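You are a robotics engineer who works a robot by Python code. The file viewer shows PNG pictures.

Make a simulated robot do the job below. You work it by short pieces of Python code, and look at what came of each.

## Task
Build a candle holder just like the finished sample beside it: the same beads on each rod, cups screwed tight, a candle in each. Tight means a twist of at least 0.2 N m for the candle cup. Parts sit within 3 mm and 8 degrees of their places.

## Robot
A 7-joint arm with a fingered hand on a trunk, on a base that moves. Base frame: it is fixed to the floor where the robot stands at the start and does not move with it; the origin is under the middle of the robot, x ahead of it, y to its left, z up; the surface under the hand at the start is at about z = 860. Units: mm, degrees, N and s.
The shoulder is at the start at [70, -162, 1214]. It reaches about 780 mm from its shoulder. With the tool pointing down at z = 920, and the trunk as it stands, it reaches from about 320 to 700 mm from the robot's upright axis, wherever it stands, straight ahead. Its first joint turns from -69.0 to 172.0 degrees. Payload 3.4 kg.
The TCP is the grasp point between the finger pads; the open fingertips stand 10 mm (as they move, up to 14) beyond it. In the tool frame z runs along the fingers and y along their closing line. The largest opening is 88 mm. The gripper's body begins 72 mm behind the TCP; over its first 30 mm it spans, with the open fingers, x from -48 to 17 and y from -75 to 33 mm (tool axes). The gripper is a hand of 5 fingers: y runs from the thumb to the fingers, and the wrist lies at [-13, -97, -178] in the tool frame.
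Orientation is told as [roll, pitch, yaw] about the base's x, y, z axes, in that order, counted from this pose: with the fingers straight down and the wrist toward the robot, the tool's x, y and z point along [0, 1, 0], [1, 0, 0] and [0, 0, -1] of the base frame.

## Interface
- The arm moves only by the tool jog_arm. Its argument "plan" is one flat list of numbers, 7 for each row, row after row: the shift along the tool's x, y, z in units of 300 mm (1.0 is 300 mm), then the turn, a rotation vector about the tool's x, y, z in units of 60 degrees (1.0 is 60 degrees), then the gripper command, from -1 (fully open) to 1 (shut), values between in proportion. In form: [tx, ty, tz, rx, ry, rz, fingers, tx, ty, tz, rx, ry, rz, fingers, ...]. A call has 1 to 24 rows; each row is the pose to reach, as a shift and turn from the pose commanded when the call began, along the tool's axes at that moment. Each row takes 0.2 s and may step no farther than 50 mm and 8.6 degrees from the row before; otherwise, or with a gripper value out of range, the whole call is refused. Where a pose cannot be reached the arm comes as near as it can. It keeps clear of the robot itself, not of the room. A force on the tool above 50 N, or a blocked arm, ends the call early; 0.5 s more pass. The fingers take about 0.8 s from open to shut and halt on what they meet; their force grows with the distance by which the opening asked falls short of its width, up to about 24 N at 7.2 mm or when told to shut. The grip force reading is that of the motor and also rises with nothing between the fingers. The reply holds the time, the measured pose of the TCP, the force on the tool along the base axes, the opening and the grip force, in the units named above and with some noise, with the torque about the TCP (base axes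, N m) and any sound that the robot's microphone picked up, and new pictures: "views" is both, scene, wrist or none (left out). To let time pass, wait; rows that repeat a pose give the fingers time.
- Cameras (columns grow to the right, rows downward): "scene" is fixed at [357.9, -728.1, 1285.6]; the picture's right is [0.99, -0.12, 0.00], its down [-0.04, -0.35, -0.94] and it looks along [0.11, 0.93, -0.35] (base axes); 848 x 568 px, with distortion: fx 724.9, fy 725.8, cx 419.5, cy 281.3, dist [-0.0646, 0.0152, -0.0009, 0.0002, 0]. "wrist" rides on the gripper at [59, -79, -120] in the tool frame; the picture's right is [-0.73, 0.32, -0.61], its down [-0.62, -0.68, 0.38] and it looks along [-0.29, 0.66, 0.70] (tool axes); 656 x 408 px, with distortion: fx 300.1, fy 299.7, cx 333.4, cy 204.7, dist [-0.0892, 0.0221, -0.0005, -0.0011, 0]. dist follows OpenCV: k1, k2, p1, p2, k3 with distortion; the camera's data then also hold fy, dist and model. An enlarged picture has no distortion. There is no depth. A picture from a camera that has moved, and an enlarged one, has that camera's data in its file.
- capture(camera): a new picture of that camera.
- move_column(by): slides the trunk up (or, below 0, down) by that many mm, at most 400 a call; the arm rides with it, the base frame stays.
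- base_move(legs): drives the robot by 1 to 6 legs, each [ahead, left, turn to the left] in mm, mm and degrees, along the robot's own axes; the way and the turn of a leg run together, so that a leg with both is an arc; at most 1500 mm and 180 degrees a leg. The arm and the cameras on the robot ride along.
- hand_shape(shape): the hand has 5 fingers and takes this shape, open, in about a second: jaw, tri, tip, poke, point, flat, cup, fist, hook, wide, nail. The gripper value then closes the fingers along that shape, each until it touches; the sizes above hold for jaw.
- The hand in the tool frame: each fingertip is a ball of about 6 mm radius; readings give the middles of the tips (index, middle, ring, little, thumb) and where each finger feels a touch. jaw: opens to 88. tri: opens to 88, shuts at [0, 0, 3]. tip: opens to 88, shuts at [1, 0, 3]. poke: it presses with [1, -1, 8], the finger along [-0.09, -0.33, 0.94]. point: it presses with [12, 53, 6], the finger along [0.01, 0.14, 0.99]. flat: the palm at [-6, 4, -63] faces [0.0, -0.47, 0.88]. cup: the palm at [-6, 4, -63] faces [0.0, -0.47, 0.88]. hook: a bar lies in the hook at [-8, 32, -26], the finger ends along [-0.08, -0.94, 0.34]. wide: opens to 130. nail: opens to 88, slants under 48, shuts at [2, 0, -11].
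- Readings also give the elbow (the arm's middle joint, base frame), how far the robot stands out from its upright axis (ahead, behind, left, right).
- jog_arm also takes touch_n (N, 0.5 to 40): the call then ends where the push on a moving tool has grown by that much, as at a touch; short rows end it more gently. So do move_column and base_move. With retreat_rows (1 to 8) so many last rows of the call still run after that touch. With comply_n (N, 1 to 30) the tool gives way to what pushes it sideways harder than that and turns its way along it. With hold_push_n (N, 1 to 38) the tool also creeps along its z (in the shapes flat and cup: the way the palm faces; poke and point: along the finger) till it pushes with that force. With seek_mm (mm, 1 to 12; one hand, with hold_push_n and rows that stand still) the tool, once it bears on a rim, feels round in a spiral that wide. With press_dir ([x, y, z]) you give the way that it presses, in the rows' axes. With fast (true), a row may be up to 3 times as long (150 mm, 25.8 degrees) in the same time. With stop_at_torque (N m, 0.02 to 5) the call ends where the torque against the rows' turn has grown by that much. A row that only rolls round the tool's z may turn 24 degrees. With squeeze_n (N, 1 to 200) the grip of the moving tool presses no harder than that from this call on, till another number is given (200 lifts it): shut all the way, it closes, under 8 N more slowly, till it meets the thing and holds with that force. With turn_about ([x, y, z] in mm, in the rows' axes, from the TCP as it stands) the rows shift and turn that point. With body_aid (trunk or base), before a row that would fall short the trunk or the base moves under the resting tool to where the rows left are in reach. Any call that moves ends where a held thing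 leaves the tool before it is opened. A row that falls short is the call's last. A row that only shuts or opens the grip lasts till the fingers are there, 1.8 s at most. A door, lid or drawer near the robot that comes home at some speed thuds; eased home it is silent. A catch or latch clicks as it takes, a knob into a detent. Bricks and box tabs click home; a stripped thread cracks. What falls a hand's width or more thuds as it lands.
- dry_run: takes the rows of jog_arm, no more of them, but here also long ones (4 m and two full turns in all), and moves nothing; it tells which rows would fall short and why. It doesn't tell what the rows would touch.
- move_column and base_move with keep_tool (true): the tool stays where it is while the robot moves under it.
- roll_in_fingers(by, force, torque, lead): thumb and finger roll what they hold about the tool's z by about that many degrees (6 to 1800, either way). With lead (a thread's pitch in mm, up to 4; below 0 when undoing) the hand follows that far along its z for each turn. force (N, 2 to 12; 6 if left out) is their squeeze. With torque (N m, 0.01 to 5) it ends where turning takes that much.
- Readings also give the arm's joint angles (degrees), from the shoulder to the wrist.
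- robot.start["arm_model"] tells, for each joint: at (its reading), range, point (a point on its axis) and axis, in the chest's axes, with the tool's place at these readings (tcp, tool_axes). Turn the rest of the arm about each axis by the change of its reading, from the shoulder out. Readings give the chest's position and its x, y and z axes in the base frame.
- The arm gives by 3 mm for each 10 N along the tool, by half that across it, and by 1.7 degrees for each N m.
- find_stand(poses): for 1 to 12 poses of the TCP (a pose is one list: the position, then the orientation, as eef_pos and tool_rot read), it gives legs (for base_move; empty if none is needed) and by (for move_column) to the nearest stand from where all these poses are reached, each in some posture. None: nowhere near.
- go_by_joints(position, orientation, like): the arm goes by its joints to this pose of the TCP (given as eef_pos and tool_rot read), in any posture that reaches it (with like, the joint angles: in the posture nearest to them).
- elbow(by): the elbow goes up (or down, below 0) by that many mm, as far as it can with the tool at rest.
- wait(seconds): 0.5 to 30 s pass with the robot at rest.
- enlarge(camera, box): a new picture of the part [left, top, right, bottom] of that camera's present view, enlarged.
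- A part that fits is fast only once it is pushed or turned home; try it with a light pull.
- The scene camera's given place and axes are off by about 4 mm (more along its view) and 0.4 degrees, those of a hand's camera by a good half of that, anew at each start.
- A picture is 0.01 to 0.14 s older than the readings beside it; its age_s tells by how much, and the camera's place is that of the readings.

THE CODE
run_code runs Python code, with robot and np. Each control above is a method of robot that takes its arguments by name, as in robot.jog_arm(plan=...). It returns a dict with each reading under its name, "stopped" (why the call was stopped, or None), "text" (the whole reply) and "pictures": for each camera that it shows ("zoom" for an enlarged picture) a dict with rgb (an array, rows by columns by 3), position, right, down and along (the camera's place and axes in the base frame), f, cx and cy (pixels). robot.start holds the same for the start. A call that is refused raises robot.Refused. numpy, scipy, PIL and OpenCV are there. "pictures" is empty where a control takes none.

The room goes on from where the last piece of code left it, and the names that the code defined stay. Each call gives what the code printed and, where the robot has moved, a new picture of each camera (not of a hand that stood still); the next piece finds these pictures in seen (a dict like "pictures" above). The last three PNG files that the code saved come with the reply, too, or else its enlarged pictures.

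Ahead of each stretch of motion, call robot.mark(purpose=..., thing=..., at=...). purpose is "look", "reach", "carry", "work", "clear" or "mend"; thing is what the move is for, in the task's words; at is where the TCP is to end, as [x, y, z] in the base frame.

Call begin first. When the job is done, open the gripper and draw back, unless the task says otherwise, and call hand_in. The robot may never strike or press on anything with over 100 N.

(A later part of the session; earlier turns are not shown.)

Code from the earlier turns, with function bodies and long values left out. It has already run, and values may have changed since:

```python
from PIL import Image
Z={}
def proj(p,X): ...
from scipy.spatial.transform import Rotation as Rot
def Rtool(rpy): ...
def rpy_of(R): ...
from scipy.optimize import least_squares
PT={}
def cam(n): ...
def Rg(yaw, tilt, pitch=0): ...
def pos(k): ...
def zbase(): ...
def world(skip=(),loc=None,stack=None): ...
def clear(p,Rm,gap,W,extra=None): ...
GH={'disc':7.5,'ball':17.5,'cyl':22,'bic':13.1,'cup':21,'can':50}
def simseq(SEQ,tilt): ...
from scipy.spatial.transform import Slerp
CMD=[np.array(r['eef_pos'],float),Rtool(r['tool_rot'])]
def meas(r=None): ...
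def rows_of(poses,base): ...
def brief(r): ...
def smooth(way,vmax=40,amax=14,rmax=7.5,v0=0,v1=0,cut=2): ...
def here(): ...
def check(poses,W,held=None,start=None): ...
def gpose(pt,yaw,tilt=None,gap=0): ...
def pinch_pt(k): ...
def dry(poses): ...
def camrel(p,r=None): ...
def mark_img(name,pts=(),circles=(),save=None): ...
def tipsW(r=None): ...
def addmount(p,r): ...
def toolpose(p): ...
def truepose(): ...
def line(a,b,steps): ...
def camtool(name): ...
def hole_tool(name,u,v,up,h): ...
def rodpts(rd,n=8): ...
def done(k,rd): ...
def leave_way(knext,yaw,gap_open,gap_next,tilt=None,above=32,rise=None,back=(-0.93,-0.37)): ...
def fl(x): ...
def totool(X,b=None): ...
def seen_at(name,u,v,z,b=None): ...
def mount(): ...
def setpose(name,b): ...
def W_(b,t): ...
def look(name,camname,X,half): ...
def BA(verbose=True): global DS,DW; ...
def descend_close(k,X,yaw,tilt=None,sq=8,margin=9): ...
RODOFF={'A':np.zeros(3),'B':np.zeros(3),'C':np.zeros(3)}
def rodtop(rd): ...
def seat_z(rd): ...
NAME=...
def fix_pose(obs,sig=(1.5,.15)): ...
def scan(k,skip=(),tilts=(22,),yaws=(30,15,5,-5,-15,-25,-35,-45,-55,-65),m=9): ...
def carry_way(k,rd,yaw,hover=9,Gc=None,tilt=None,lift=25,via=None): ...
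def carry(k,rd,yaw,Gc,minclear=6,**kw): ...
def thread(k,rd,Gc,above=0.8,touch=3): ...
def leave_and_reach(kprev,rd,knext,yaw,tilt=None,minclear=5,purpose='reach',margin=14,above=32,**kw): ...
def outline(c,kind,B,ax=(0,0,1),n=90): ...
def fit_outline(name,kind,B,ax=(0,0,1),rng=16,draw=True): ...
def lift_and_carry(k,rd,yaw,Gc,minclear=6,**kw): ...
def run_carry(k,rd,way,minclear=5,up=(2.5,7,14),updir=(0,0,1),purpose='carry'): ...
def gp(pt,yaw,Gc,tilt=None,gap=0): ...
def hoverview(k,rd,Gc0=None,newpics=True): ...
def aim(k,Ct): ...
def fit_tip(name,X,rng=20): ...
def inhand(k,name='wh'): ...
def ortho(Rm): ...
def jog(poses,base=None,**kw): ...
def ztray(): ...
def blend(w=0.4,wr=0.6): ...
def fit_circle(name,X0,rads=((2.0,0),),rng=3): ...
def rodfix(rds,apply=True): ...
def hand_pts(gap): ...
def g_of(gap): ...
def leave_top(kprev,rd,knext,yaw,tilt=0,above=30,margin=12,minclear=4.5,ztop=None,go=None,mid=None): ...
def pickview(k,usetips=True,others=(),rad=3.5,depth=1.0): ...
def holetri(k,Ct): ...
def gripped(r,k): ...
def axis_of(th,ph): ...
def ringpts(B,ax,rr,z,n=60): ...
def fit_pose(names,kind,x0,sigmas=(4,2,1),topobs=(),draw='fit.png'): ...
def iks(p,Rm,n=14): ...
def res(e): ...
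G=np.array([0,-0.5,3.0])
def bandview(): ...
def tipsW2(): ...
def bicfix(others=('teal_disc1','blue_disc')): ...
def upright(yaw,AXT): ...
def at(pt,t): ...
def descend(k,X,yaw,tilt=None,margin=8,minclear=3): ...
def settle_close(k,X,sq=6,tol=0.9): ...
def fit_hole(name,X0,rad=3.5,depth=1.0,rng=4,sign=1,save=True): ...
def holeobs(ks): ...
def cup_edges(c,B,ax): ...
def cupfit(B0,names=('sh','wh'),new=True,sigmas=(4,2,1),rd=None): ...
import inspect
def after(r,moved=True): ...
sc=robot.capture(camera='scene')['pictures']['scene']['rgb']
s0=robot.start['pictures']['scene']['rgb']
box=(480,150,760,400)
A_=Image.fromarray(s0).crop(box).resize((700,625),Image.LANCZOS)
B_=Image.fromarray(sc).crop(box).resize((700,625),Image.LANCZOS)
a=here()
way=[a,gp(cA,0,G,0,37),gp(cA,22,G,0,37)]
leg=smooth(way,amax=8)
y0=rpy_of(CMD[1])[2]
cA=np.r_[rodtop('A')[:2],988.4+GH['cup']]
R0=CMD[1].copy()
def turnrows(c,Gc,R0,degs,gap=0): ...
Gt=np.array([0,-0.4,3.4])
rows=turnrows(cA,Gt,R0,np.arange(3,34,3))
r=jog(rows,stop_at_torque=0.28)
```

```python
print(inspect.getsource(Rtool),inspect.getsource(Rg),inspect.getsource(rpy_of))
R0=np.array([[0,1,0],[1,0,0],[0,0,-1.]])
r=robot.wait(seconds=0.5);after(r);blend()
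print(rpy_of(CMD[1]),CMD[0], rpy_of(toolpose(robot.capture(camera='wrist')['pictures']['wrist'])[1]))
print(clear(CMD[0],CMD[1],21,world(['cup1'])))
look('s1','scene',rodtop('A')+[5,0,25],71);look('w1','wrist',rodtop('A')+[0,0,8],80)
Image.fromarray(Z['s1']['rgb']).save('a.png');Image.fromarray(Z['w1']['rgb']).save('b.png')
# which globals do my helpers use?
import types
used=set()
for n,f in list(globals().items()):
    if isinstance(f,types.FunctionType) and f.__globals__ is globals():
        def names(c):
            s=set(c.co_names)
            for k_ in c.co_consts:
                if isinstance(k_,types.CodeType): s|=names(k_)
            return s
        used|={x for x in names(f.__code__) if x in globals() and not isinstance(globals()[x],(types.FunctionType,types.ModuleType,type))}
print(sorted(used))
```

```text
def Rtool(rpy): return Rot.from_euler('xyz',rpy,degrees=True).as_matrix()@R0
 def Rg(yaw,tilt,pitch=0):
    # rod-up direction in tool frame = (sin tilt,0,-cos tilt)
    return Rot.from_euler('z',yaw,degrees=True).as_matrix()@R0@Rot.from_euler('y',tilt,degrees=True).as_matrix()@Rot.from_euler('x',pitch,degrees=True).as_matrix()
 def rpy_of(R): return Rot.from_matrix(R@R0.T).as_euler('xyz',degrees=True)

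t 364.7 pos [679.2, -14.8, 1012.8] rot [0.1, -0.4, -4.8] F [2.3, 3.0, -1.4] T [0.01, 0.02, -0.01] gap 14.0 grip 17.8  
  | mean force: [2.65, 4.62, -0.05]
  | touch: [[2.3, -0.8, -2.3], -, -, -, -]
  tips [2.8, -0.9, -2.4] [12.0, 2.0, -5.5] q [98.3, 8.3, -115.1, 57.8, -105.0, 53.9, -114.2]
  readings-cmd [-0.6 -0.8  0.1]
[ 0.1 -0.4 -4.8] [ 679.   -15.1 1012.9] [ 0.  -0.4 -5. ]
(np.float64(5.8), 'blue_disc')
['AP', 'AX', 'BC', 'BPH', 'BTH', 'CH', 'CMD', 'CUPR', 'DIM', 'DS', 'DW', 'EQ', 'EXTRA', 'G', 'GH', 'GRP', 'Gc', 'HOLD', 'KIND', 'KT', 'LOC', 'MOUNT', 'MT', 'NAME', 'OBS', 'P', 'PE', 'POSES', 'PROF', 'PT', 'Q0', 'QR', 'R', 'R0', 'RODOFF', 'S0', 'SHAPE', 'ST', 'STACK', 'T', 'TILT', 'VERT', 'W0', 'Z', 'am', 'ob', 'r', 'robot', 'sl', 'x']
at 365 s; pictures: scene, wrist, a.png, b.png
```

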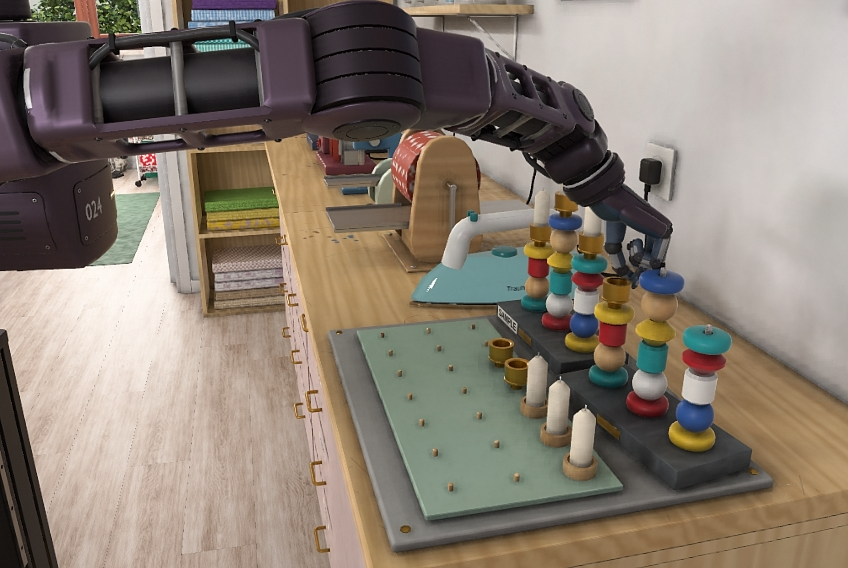

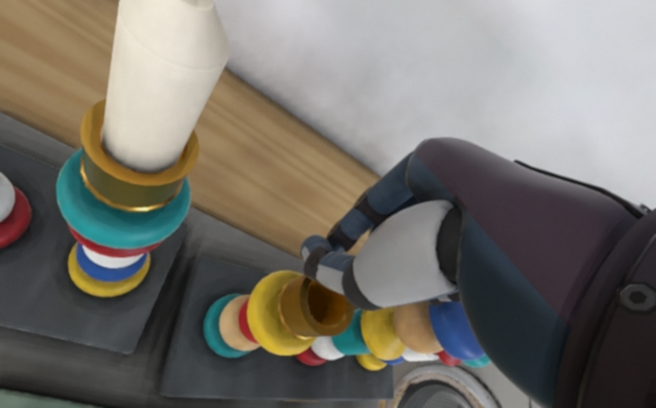

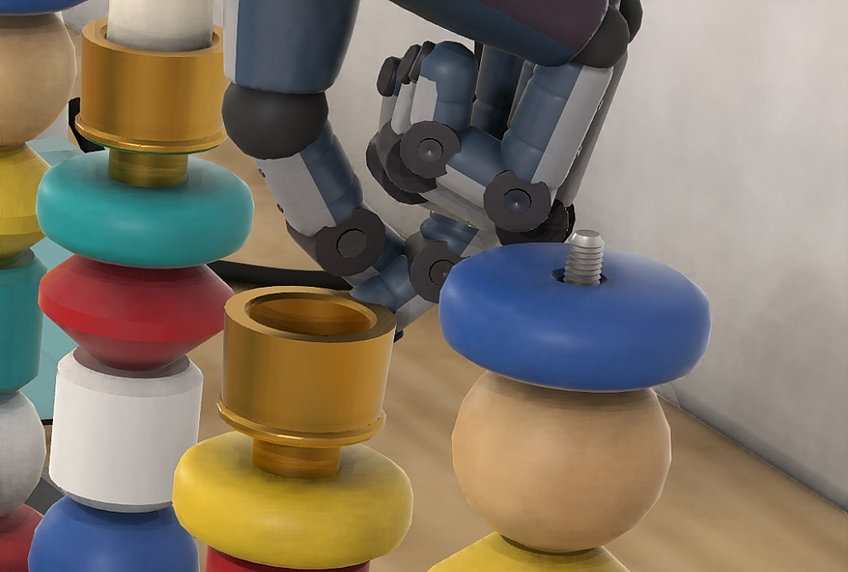

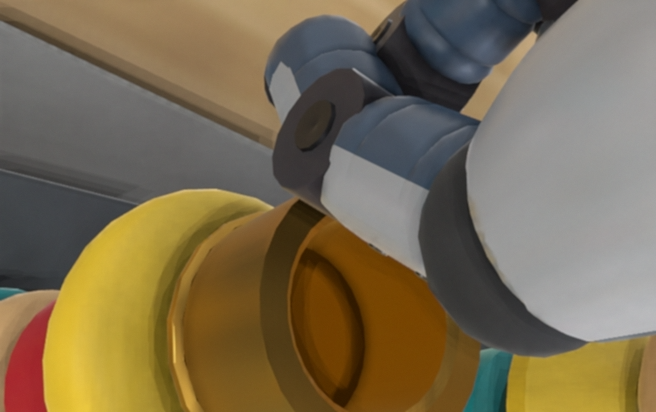

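```python
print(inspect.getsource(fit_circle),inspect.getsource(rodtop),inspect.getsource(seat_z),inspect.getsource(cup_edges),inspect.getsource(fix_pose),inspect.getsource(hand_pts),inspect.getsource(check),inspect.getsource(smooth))
print({k:v for k,v in PT.items() if k.startswith('rod')},RODOFF)
sc=robot.capture(camera='scene')['pictures']['scene']['rgb']
Image.fromarray(robot.enlarge(camera='scene',box=[540,250,790,500])['pictures']['zoom']['rgb']).save('a.png')
look('s2','scene',np.array([695,-160,1010]),71);Image.fromarray(Z['s2']['rgb']).save('b.png')
```

```text
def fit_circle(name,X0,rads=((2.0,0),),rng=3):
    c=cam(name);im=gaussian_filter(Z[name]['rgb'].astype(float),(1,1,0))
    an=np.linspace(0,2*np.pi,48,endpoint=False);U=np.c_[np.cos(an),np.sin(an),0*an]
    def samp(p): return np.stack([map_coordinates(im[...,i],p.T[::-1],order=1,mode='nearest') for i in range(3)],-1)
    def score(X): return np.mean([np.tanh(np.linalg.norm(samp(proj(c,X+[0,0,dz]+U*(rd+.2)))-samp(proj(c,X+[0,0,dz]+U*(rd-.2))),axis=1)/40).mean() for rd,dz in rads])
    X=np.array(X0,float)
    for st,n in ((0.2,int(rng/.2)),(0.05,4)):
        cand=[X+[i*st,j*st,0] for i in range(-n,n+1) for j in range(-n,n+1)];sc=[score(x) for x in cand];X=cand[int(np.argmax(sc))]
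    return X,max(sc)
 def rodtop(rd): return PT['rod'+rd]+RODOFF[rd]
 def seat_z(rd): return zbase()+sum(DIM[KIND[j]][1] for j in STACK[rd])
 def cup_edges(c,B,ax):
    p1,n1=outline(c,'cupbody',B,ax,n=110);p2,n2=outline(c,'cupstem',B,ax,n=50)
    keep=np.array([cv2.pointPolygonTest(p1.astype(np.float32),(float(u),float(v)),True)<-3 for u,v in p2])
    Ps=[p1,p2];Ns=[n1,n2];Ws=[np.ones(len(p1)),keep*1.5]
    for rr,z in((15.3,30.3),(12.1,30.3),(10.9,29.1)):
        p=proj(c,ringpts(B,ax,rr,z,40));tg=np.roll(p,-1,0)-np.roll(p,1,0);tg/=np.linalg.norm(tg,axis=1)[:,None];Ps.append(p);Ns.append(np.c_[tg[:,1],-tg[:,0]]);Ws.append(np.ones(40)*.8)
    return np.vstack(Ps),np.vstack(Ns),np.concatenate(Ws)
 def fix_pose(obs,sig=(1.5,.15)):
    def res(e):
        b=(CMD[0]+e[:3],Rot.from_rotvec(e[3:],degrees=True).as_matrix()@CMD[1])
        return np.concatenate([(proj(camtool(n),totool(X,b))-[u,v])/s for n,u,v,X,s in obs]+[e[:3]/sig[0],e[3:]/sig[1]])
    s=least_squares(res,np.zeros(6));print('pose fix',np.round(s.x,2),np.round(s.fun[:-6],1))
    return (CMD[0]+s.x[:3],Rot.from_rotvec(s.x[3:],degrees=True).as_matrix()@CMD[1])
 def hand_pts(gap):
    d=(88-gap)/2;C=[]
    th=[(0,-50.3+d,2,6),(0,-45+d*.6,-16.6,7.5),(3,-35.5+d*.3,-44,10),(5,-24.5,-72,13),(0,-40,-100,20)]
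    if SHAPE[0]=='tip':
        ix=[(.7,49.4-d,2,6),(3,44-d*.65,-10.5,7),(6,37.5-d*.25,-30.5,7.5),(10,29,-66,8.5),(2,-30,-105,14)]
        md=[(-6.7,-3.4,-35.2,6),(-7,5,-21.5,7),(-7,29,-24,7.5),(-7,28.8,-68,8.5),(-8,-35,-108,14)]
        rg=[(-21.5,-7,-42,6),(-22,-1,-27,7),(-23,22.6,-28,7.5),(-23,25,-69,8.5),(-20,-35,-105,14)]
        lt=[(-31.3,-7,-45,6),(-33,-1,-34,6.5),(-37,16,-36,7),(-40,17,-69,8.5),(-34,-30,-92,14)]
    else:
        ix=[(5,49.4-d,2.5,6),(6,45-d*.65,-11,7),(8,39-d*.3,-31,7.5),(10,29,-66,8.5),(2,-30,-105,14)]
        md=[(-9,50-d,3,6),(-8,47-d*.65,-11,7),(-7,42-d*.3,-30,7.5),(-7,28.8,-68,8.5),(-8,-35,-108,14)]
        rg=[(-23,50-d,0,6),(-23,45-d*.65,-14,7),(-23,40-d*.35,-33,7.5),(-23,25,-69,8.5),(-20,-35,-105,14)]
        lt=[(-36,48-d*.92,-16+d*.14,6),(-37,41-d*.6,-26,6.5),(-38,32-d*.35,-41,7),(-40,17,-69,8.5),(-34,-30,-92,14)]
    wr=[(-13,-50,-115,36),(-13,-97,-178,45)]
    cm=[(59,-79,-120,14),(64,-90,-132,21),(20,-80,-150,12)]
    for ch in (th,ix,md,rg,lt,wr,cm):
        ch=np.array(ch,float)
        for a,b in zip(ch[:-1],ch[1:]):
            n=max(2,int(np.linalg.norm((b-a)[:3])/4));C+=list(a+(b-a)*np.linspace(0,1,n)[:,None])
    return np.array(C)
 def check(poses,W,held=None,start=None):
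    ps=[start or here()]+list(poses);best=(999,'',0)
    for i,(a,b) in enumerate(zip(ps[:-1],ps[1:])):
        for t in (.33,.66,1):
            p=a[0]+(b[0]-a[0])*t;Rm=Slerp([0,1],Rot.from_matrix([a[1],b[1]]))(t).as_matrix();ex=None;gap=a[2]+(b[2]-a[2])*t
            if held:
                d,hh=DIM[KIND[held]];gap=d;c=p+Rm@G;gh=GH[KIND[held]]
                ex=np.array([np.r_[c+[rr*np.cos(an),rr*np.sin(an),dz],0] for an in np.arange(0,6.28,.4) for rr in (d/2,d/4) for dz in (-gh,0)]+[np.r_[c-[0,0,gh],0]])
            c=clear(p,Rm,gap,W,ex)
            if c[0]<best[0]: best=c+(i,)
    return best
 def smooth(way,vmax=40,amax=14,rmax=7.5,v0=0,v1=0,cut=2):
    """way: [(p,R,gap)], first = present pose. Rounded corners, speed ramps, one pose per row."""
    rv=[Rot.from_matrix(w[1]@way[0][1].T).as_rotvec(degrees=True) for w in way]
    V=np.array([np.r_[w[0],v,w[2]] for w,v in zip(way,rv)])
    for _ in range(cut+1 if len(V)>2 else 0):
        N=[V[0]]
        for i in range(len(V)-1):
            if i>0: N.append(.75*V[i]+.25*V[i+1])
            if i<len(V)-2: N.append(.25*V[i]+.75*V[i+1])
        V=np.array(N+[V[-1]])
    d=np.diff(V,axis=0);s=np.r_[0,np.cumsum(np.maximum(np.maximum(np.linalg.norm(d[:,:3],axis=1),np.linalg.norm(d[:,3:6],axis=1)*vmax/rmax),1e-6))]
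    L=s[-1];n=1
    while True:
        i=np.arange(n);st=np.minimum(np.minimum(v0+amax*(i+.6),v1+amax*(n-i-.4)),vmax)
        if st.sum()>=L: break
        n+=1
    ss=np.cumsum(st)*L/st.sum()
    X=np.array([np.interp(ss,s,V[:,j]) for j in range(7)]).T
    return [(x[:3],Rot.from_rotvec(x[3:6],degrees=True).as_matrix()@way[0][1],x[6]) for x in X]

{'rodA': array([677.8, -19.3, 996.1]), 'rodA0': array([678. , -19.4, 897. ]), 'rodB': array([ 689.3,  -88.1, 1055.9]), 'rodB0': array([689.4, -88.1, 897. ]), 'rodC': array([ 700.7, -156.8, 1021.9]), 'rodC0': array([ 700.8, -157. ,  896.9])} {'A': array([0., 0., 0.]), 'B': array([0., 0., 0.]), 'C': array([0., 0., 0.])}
at 366 s; pictures: a.png, b.png
```

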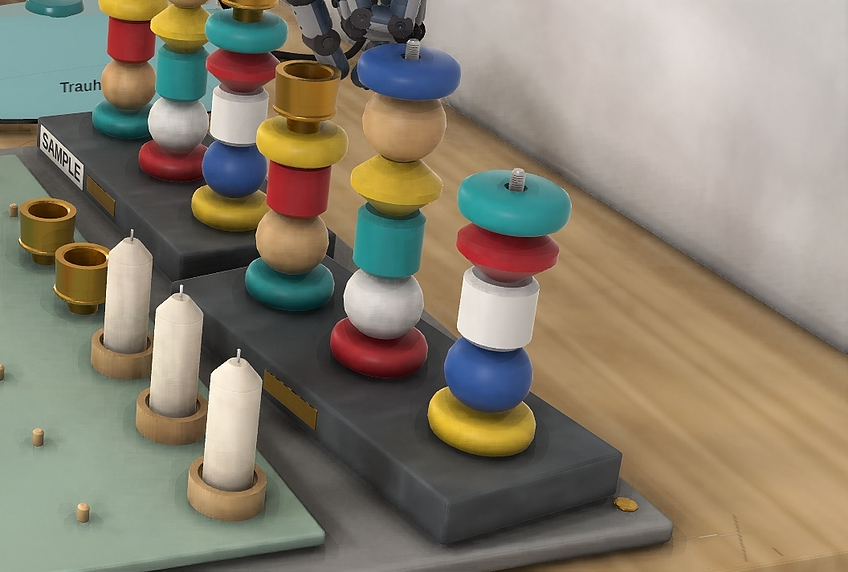

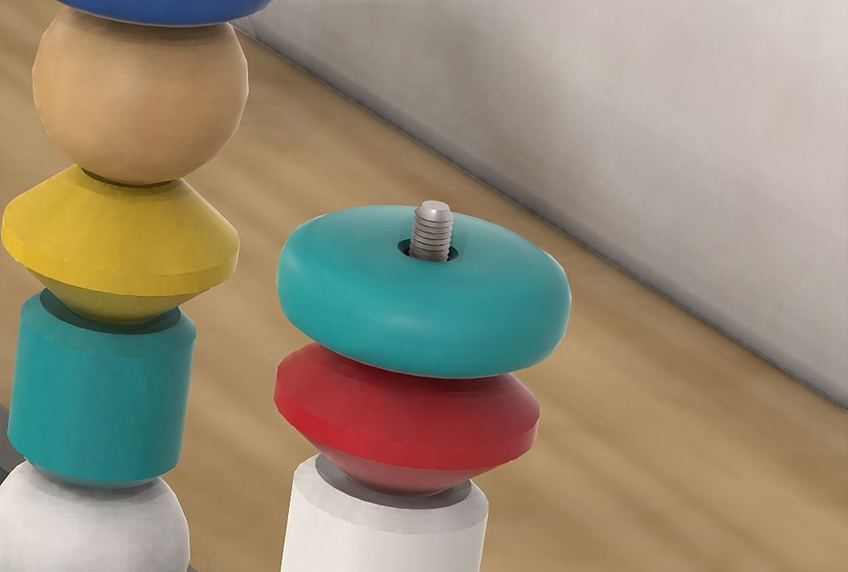

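```python
PT_old={k_:v.copy() for k_,v in PT.items()}
def holderfit(obs,x0=(0,0,0)):
    """obs: (picture name,u,v,old 3d point,sigma). planar motion about rod B"""
    c0=PT['rodB'].copy()
    def mv(x,X): return Rot.from_euler('z',x[2],degrees=True).apply(X-c0)+c0+[x[0],x[1],0]
    def res(x): return np.concatenate([(proj(cam(n),mv(x,X))-[u,v])/s for n,u,v,X,s in obs])
    s=least_squares(res,np.array(x0,float));print('holder',np.round(s.x,2),np.round(s.fun,1))
    return {k_:mv(s.x,v) for k_,v in PT.items() if k_.startswith('rod')}
N=holderfit([('s2',435,205,PT['rodC'],2),('s1',586,234,PT['rodB'],2),('s1',310,311,np.r_[PT['rodA'][:2],988.3+30.3],2)])
print(N)
B,ax=cupfit(np.r_[N['rodA'][:2],988.3])
```

```text
holder [-9.9 -0.1  5.9] [ 0.1  0.2 -0.2 -0.1  0.1 -0.2]
{'rodA': array([660.8, -21. , 996.1]), 'rodA0': array([661. , -21.1, 897. ]), 'rodB': array([ 679.4,  -88.2, 1055.9]), 'rodB0': array([679.5, -88.2, 897. ]), 'rodC': array([ 697.8, -155.3, 1021.9]), 'rodC0': array([ 698. , -155.5,  896.9])}
stem bottom [659.9 -21.5 988.2]  lean [ 0.3 -0.7] score 0.71 pinch axis pt in tool [ -8.3 -18.4   4. ]
at 366 s; pictures: fit.png
```

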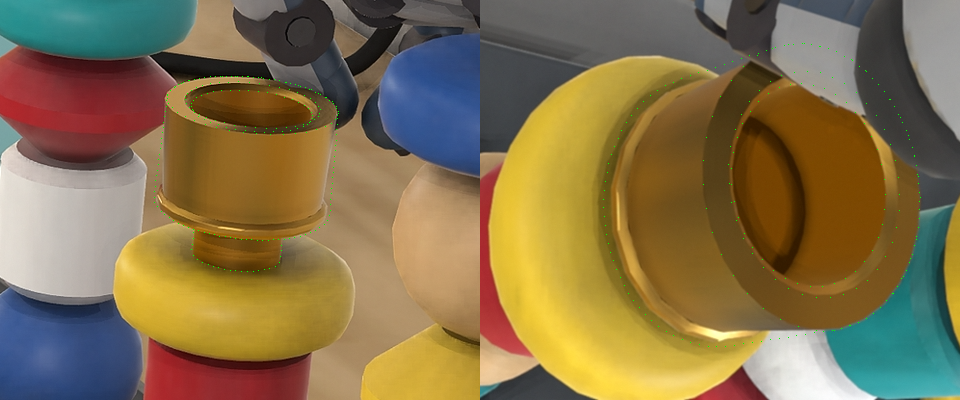

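```python
N=holderfit([('s2',435,205,PT['rodC'],2),('s1',586,234,PT['rodB'],2),('sh',*proj(cam('sh'),B+[0,0,30.3]),np.r_[PT['rodA'][:2],988.2+30.3],2)])
PT.update(N)
print({k_:v for k_,v in PT.items() if k_.startswith('rod')})
print(CMD[0],rpy_of(CMD[1]),clear(CMD[0],CMD[1],2,world(['cup1'])),clear(CMD[0],CMD[1],2,world()))
print(pos('cup2'),pos('cup3'))
for k_ in('cup2','cup3'):
    print(k_,[(yw,clear(*gpose(pinch_pt(k_),yw,0,gap=39),world([k_]))) for yw in(-10,0,5,15,20)])
for rd in 'BC':
    e=np.r_[rodtop(rd)[:2],seat_z(rd)-1+GH['cup']]
    print(rd,[(yw,clear(*gp(e,yw,G,0,36),world(['rod'+rd]))) for yw in(-40,-20,0,10,20)])
    print([(yw,dry([gp(e,yw,G,0,36)])[:60]) for yw in(-40,-30,0,5,10,15,20,25)])
look('s1','scene',CMD[0],71);Image.fromarray(Z['s1']['rgb']).save('a.png')
Image.fromarray(robot.capture(camera='wrist')['pictures']['wrist']['rgb']).save('b.png')
```

```text
holder [-10.2  -0.2   6.2] [ 0.4  0.2 -0.8  0.   0.4 -0.3]
{'rodA': array([660.2, -21.2, 996.1]), 'rodA0': array([660.4, -21.3, 897. ]), 'rodB': array([ 679.1,  -88.3, 1055.9]), 'rodB0': array([679.2, -88.3, 897. ]), 'rodC': array([ 697.9, -155.3, 1021.9]), 'rodC0': array([ 698.1, -155.5,  896.9])}
[ 679.   -15.1 1012.9] [ 0.1 -0.4 -4.8] (np.float64(8.0), 'blue_disc') (np.float64(-10.8), 'cup1')
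[554.1  60.9 912.2] [560.5   3.4 912.2]
cup2 [(-10, (np.float64(19.8), 'cup3')), (0, (np.float64(21.3), 'cup3')), (5, (np.float64(21.7), 'cup3')), (15, (np.float64(21.9), 'cup3')), (20, (np.float64(22.3), 'cup3'))]
cup3 [(-10, (np.float64(-0.1), 'can1')), (0, (np.float64(4.3), 'can1')), (5, (np.float64(6.8), 'can1')), (15, (np.float64(8.7), 'can1')), (20, (np.float64(9.5), 'can1'))]
B [(-40, (np.float64(14.6), 'blue_disc')), (-20, (np.float64(14.6), 'blue_disc')), (0, (np.float64(14.6), 'blue_disc')), (10, (np.float64(14.6), 'blue_disc')), (20, (np.float64(14.6), 'blue_disc'))]
[(-40, 'every row is in reach'), (-30, 'every row is in reach'), (0, 'every row is in reach'), (5, 'every row is in reach'), (10, 'every row is in reach'), (15, 'every row is in reach'), (20, 'every row is in reach'), (25, 'every row is in reach')]
C [(-40, (np.float64(14.6), 'teal_disc1')), (-20, (np.float64(14.6), 'teal_disc1')), (0, (np.float64(14.6), 'teal_disc1')), (10, (np.float64(14.6), 'teal_disc1')), (20, (np.float64(14.6), 'teal_disc1'))]
[(-40, 'every row is in reach'), (-30, 'every row is in reach'), (0, 'every row is in reach'), (5, 'every row is in reach'), (10, 'every row is in reach'), (15, 'every row is in reach'), (20, 'would fall short: row 1 (row 1: joint 7 at its end (1 is at '), (25, 'would fall short: row 1 (row 1: joint 7 at its end (1 is at ')]
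at 366 s; pictures: scene, wrist, a.png, b.png
```

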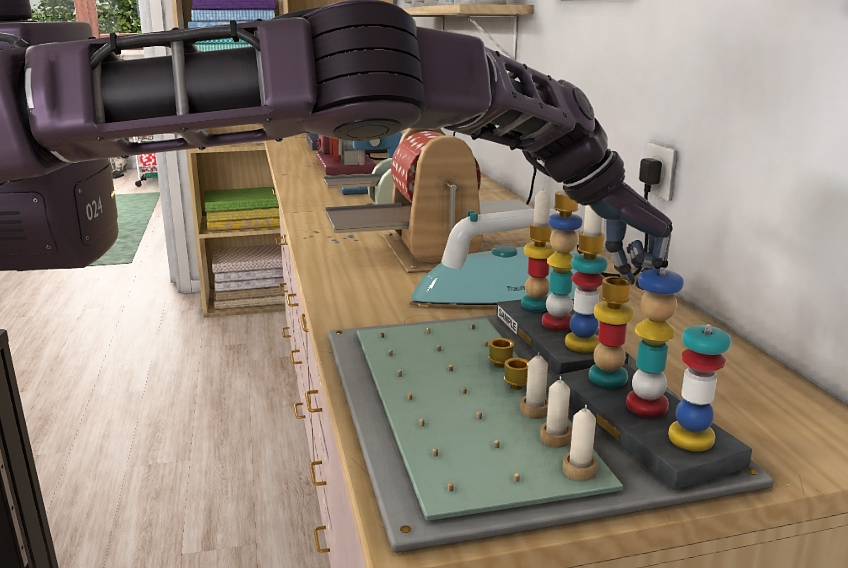

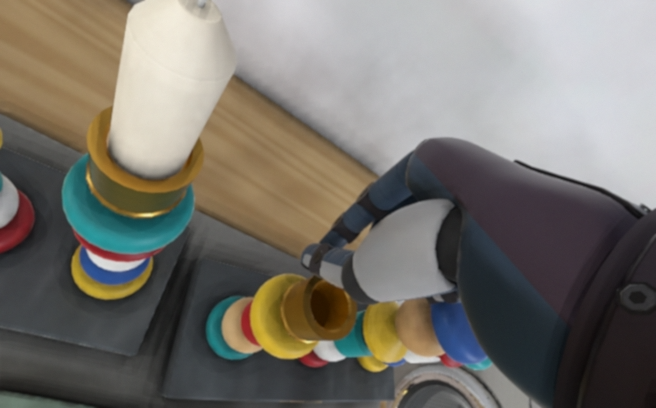

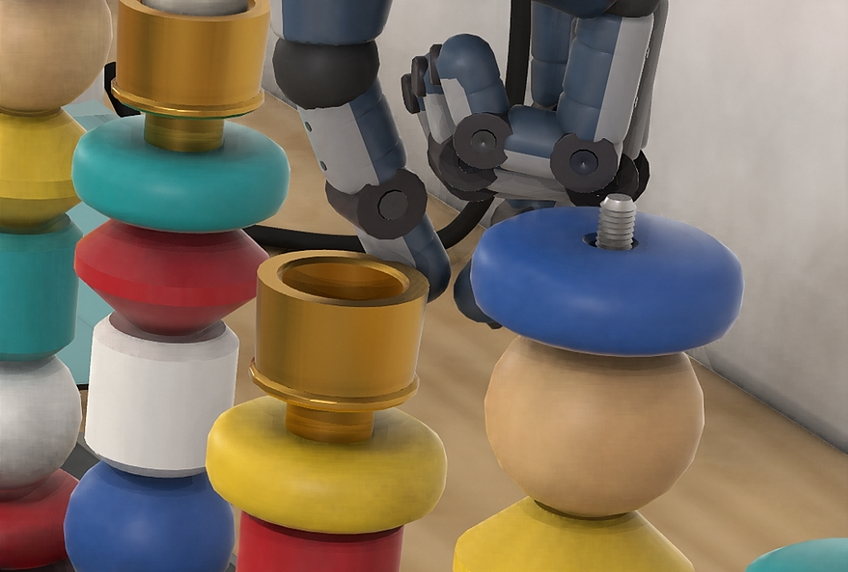

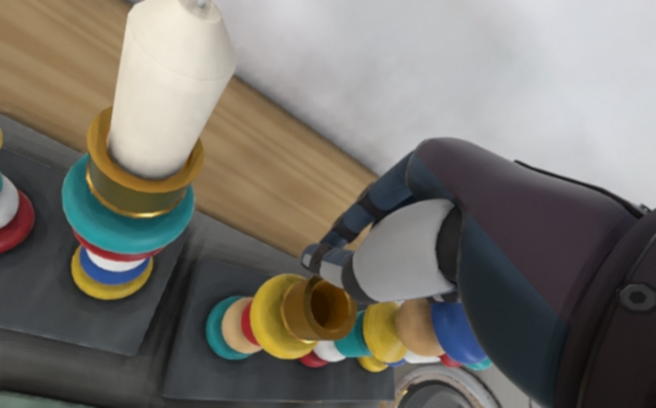

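```python
blend(0.6)
a=here();k='cup2';yaw=10
pre=gpose(pinch_pt(k)+[0,0,30],yaw,0,gap=44);sl=Slerp([0,1],Rot.from_matrix([a[1],pre[1]]))
ups=[(a[0]+[0.5*i,0.5*i,d],a[1],0) for i,d in enumerate((4,12,24),1)]
p1=np.r_[ups[-1][0][:2],1052];p2=p1+[-70,0,4];p4=pre[0]+[6,-8,62]
way=[ups[-1],(p1,a[1],10),(p2,sl(.3).as_matrix(),44),(p4,pre[1],44),pre]
leg=smooth(way,amax=12,v0=10)
print(check(ups,world(['cup1']),start=(a[0],a[1],2)),check(leg,world(),start=ups[-1]),dry(ups+leg),len(leg))
robot.mark(purpose='reach',thing=NAME[k],at=fl(pinch_pt(k)))
r=jog(ups+leg,squeeze_n=8);blend()
X=pickview(k,rad=10.9,depth=1.2)
```

```text
readings-cmd [0.2 1.  0.4]
(np.float64(8.9), 'blue_disc', 0) (np.float64(13.3), 'cup1', 0) every row is in reach 9
t 366.6 pos [679.4, -16.9, 1014.6] rot [0.0, -0.5, -5.1] F [0.8, -0.5, 0.5] T [-0.04, 0.0, -0.01] gap 3.2 grip 13.2 STOP stopped in row 1: the held thing left the tool; the commanded pose is now the measured one
  | joints allow a turn about the tool's z of: [40.0, -30.0]
  | stopped in row 1: the held thing left the tool; the commanded pose is now the measured one
  tips [9.1, 8.2, 3.0] [6.9, 2.2, 0.1] q [98.4, 8.0, -114.9, 57.1, -104.5, 54.3, -114.7]
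  meas-cmd [0. 0. 0.] [0. 0. 0.]
  readings-cmd [-0.2 -0.1 -0. ]
seen-model [ 2.9 -3.1  0. ] 0.02
  tip [ 15. -16.] 0.21
  tip [  0. -16.] 0.12
  pose fix [-2.7  2.9  0.8] [-0.5  0. ]
  final [ 2.7 -3.2  0. ]
at 367 s; pictures: scene, wrist, pick.png
```

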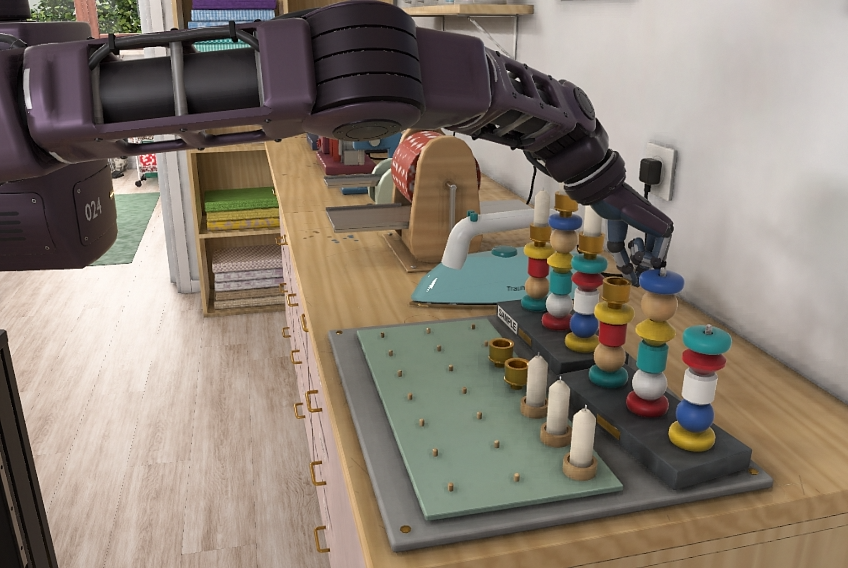

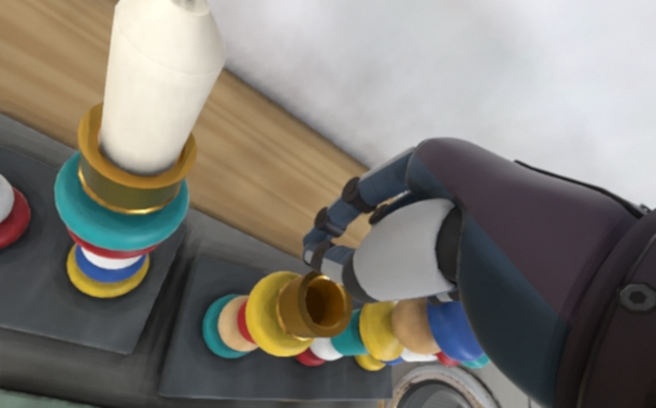

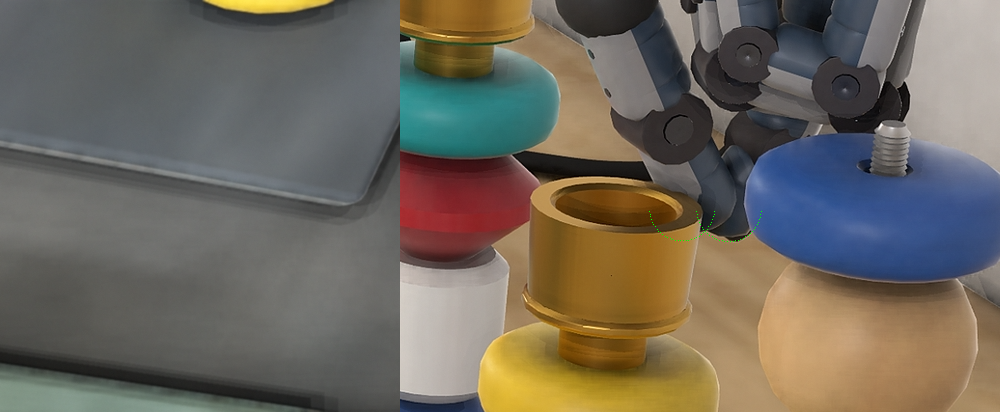

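```python
CMD[:]=meas();blend(0.5)
a=here();k='cup2';yaw=10
pre=gpose(pinch_pt(k)+[0,0,30],yaw,0,gap=44);sl=Slerp([0,1],Rot.from_matrix([a[1],pre[1]]))
ups=[(a[0]+[0.5*i,0.5*i,d],a[1],0) for i,d in enumerate((4,12,24),1)]
p1=np.r_[ups[-1][0][:2],1054];p2=p1+[-70,0,4];p4=pre[0]+[6,-8,62]
way=[ups[-1],(p1,a[1],10),(p2,sl(.3).as_matrix(),44),(p4,pre[1],44),pre]
leg=smooth(way,amax=12,v0=10)
print(check(ups,world(['cup1']),start=(a[0],a[1],2)),check(leg,world(),start=ups[-1]),dry(ups+leg),len(leg))
r=jog(ups+leg,squeeze_n=8)
assert not r['stopped']
blend()
X=pickview(k,rad=10.9,depth=1.2)
```

```text
readings-cmd [-0.2 -0.1 -0. ]
(np.float64(6.8), 'blue_disc', 0) (np.float64(14.9), 'cup1', 0) every row is in reach 9
t 369.4 pos [554.0, 62.4, 935.2] rot [0.0, -0.1, 9.9] F [-0.6, -0.5, 0.0] T [0.01, 0.01, -0.03] gap 41.4 grip 0.1  
  | joints allow a turn about the tool's z of: [80.0, -30.0]
  tips [-0.4, 26.1, 3.5] [-0.7, -29.0, 2.5] q [95.1, 9.1, -118.6, 88.7, -126.6, 54.7, -90.0]
  meas-cmd [-0.6  1.4 -0.2] [ 0.  -0.1 -0.1]
  readings-cmd [-0.3  1.8 -0.4]
seen-model [ 0.3 -1.   0. ] 0.66
  tip [ 0. -3.] 0.39
  tip [-2. -2.] 0.47
  pose fix [-0.2  0.9  0.1] [-0.3  0.  -0.3  0.3  0.  -0. ]
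  final [ 0.1 -0.1  0. ]
at 369 s; pictures: scene, wrist, pick.png
```

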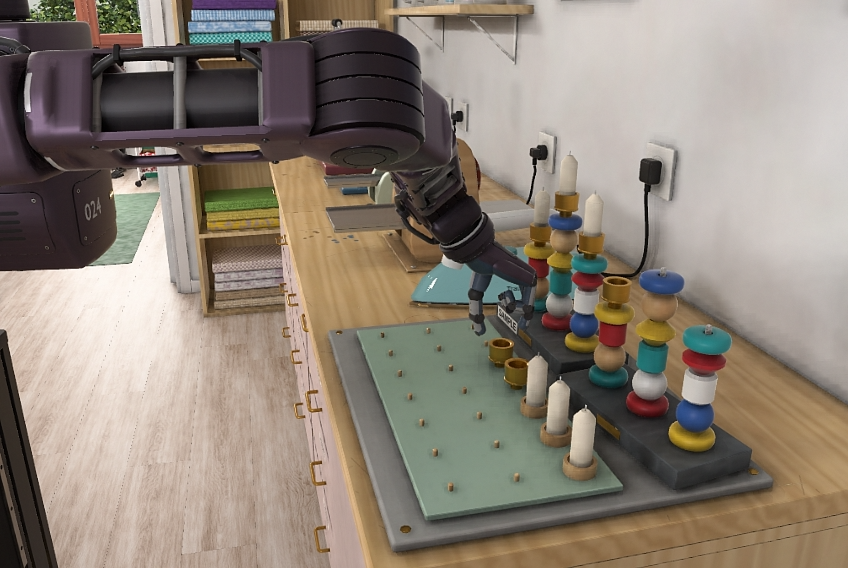

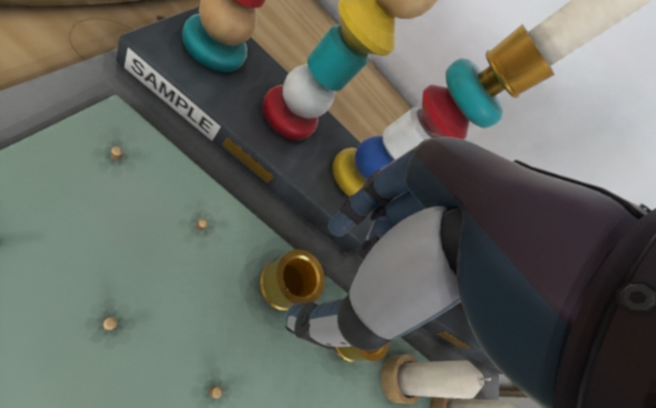

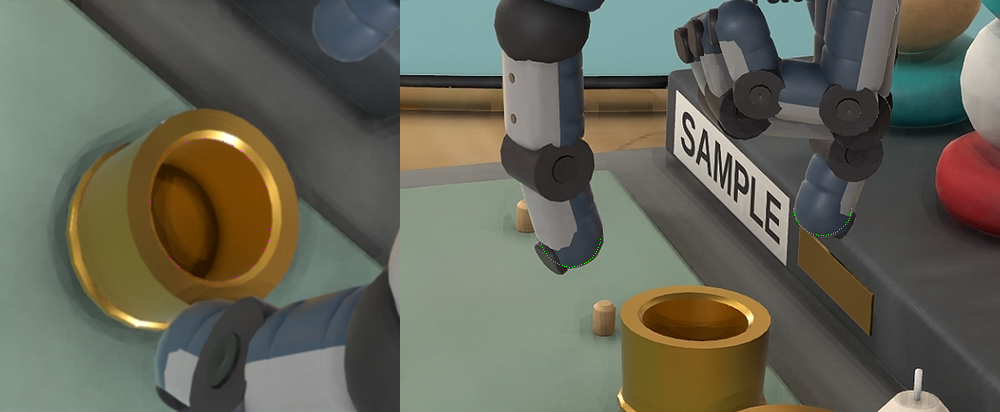

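```python
r=descend(k,X,yaw,tilt=0);assert not r['stopped']
X=pickview(k,rad=10.9,depth=1.2)
print('pinch error',X+[0,0,GH['cup']-30.3]-W_(CMD,G))
```

```text
clear (np.float64(21.6), 'cup3', 3)
t 370.5 pos [553.9, 61.4, 904.5] rot [0.0, -0.1, 9.9] F [0.3, 0.6, 1.0] T [0.0, 0.01, 0.02] gap 37.7 grip 0.0  
  | joints allow a turn about the tool's z of: [80.0, -30.0]
  tips [0.0, 25.4, 4.0] [-0.6, -25.8, 3.0] q [91.5, 8.5, -119.8, 86.5, -130.2, 53.1, -88.6]
  meas-cmd [-0.8  0.5 -0.9] [ 0.  -0.1 -0.1]
seen-model [-0.5  0.8  0. ] 0.56
  tip [ 1. -7.] 0.26
  tip [ 1. -6.] 0.47
  pose fix [-0.3 -0.3  1.2] [ 0.   0.3 -0.3  0.6]
  final [0.1 0.1 0. ]
pinch error [ 0.3  0.5 -1.2]
at 371 s; pictures: scene, wrist, pick.png
```

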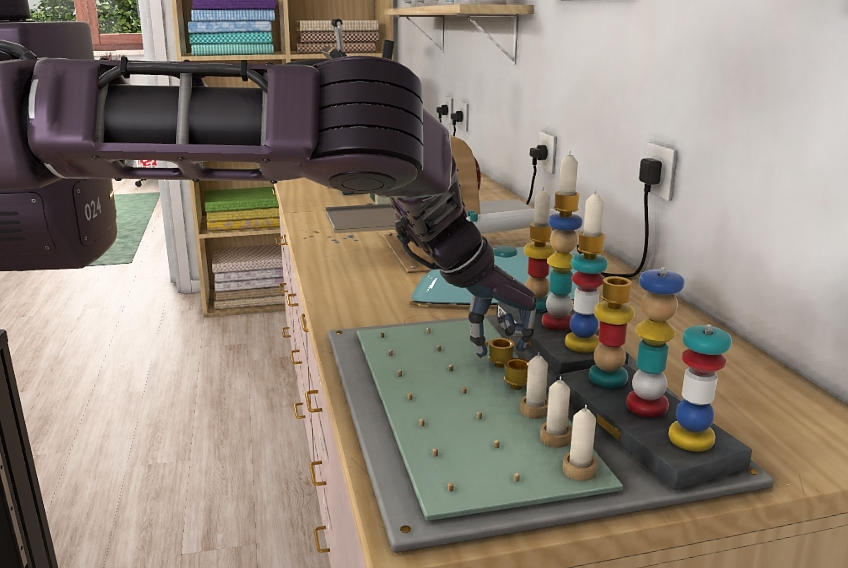

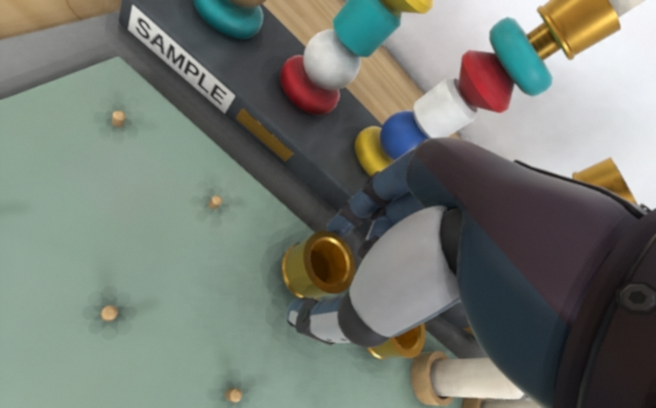

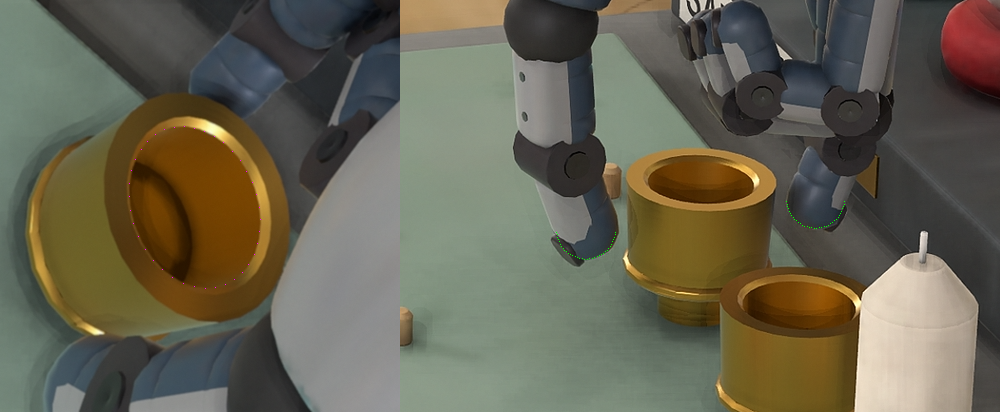

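```python
r=settle_close(k,X,sq=8,tol=1.5)
B,ax=cupfit(W_(CMD,G)-[0,0,GH['cup']]);Gc=totool(B+ax*GH['cup']);print(Gc)
c0=W_(CMD,Gc);rd='C'
e=rodtop(rd)+[0,0,GH['cup']+7]
way=[gp(c0+[0,0,60],yaw,Gc,0),gp(np.array([585,-20,1020]),yaw,Gc,0),gp(e+[-70,-2,16],yaw,Gc,0),gp(e+[0,0,12],yaw,Gc,0),gp(e,yaw,Gc,0)]
a=here();w0=(a[0]+[0,0,14],a[1],0);leg=smooth([w0]+way,amax=10,vmax=36,v0=6)
print(len(leg),check(leg[2:],world([k]),held=k,start=leg[1]),dry(leg))
for p,R_,g in leg: print(np.round(p),clear(p,R_,30,world([k])))
```

```text
pinch error [ 0.3  0.5 -1.2]
t 372.1 pos [554.0, 61.8, 904.1] rot [0.0, -0.1, 9.9] F [0.7, 0.0, 0.7] T [0.01, 0.01, 0.0] gap 23.1 grip 7.8  
  | mean force: [0.05, 0.0, 0.12]
  | touch: [[0.0, 13.0, 3.3], -, -, -, [0.1, -15.4, 1.7]]
  | joints allow a turn about the tool's z of: [80.0, -30.0]
  tips [-1.2, 15.8, 3.2] [0.3, -19.7, 2.1] q [91.4, 8.5, -119.8, 86.4, -130.2, 53.1, -88.5]
  meas-cmd [-0.4  1.2 -2.5] [ 0.  -0.1 -0.1]
stem bottom [553.5  60.7 882. ]  lean [0.4 0.3] score 0.77 pinch axis pt in tool [ 0.3 -0.8  4.1]
[ 0.3 -0.8  4.1]
13 (np.float64(8.1), 'rodC', 10) every row is in reach
[554.  61. 932.] (np.float64(42.0), 'cup3')
[555.  58. 954.] (np.float64(47.4), 'sampleC')
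[562.  41. 979.] (np.float64(43.6), 'sampleC')
[572.  14. 999.] (np.float64(41.4), 'cup1')
[ 583.  -15. 1016.] (np.float64(30.7), 'cup1')
[ 593.  -45. 1031.] (np.float64(29.6), 'cup1')
[ 604.  -77. 1043.] (np.float64(22.7), 'blue_disc')
[ 614. -109. 1053.] (np.float64(18.0), 'blue_disc')
[ 631. -138. 1063.] (np.float64(27.8), 'blue_disc')
[ 659. -157. 1068.] (np.float64(39.1), 'blue_disc')
[ 685. -156. 1065.] (np.float64(35.8), 'rodC')
[ 698. -155. 1059.] (np.float64(33.6), 'rodC')
[ 699. -155. 1053.] (np.float64(28.4), 'rodC')
at 372 s; pictures: scene, wrist, fit.png
```

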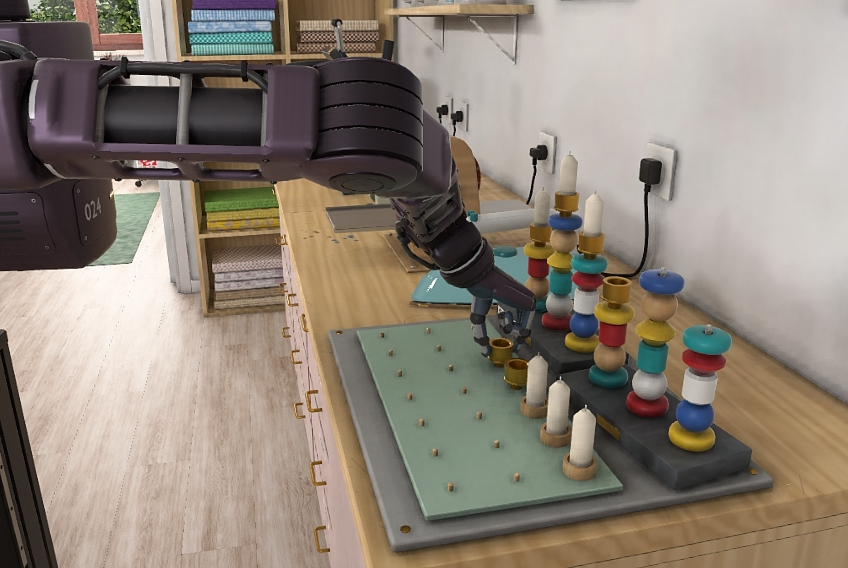

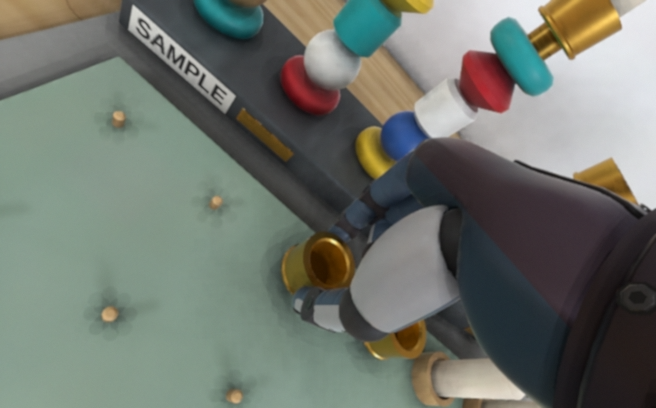

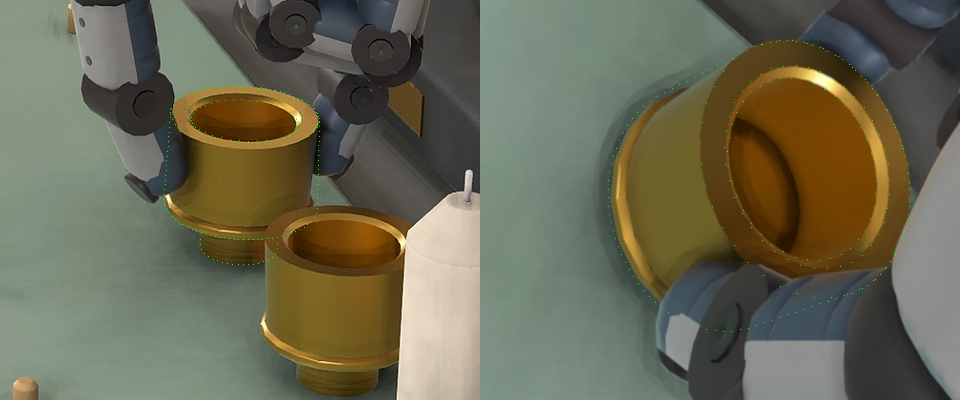

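```python
r=run_carry(k,rd,way,minclear=6)
B,ax=cupfit(W_(CMD,Gc)-[0,0,GH['cup']],rd=rd)
look('wC','wrist',rodtop('C'),80);Image.fromarray(Z['wC']['rgb']).save('b.png')
print(proj(cam('wC'),rodtop('C')))
```

```text
(np.float64(25.9), 'cup3', 1) (np.float64(8.1), 'rodC', 10) every row is in reach
t 375.8 pos [700.9, -156.4, 1051.8] rot [0.0, -0.1, 9.9] F [0.3, -0.2, -1.0] T [0.02, -0.01, -0.03] gap 22.9 grip 8.0  
  | touch: [[0.3, 13.1, 3.4], -, -, -, [0.2, -16.2, 1.7]]
  | joints allow a turn about the tool's z of: [60.0, 0.0]
  tips [-1.2, 15.8, 3.2] [0.3, -19.7, 2.1] q [99.3, 25.6, -109.2, 53.5, -86.9, 47.6, -159.0]
  meas-cmd [ 2.1 -0.9 -1.7] [ 0.  -0.1 -0.1]
  readings-cmd [ 1.6 -1.  -1.5]
stem bottom [ 697.7 -156.7 1028.2] [-0.2 -1.4  6.3] lean [1.4 2. ] score 0.74 pinch axis pt in tool [ 0.2 -1.2  4.2]
[336.4 202.1]
at 376 s; pictures: scene, wrist, fit.png, b.png
```

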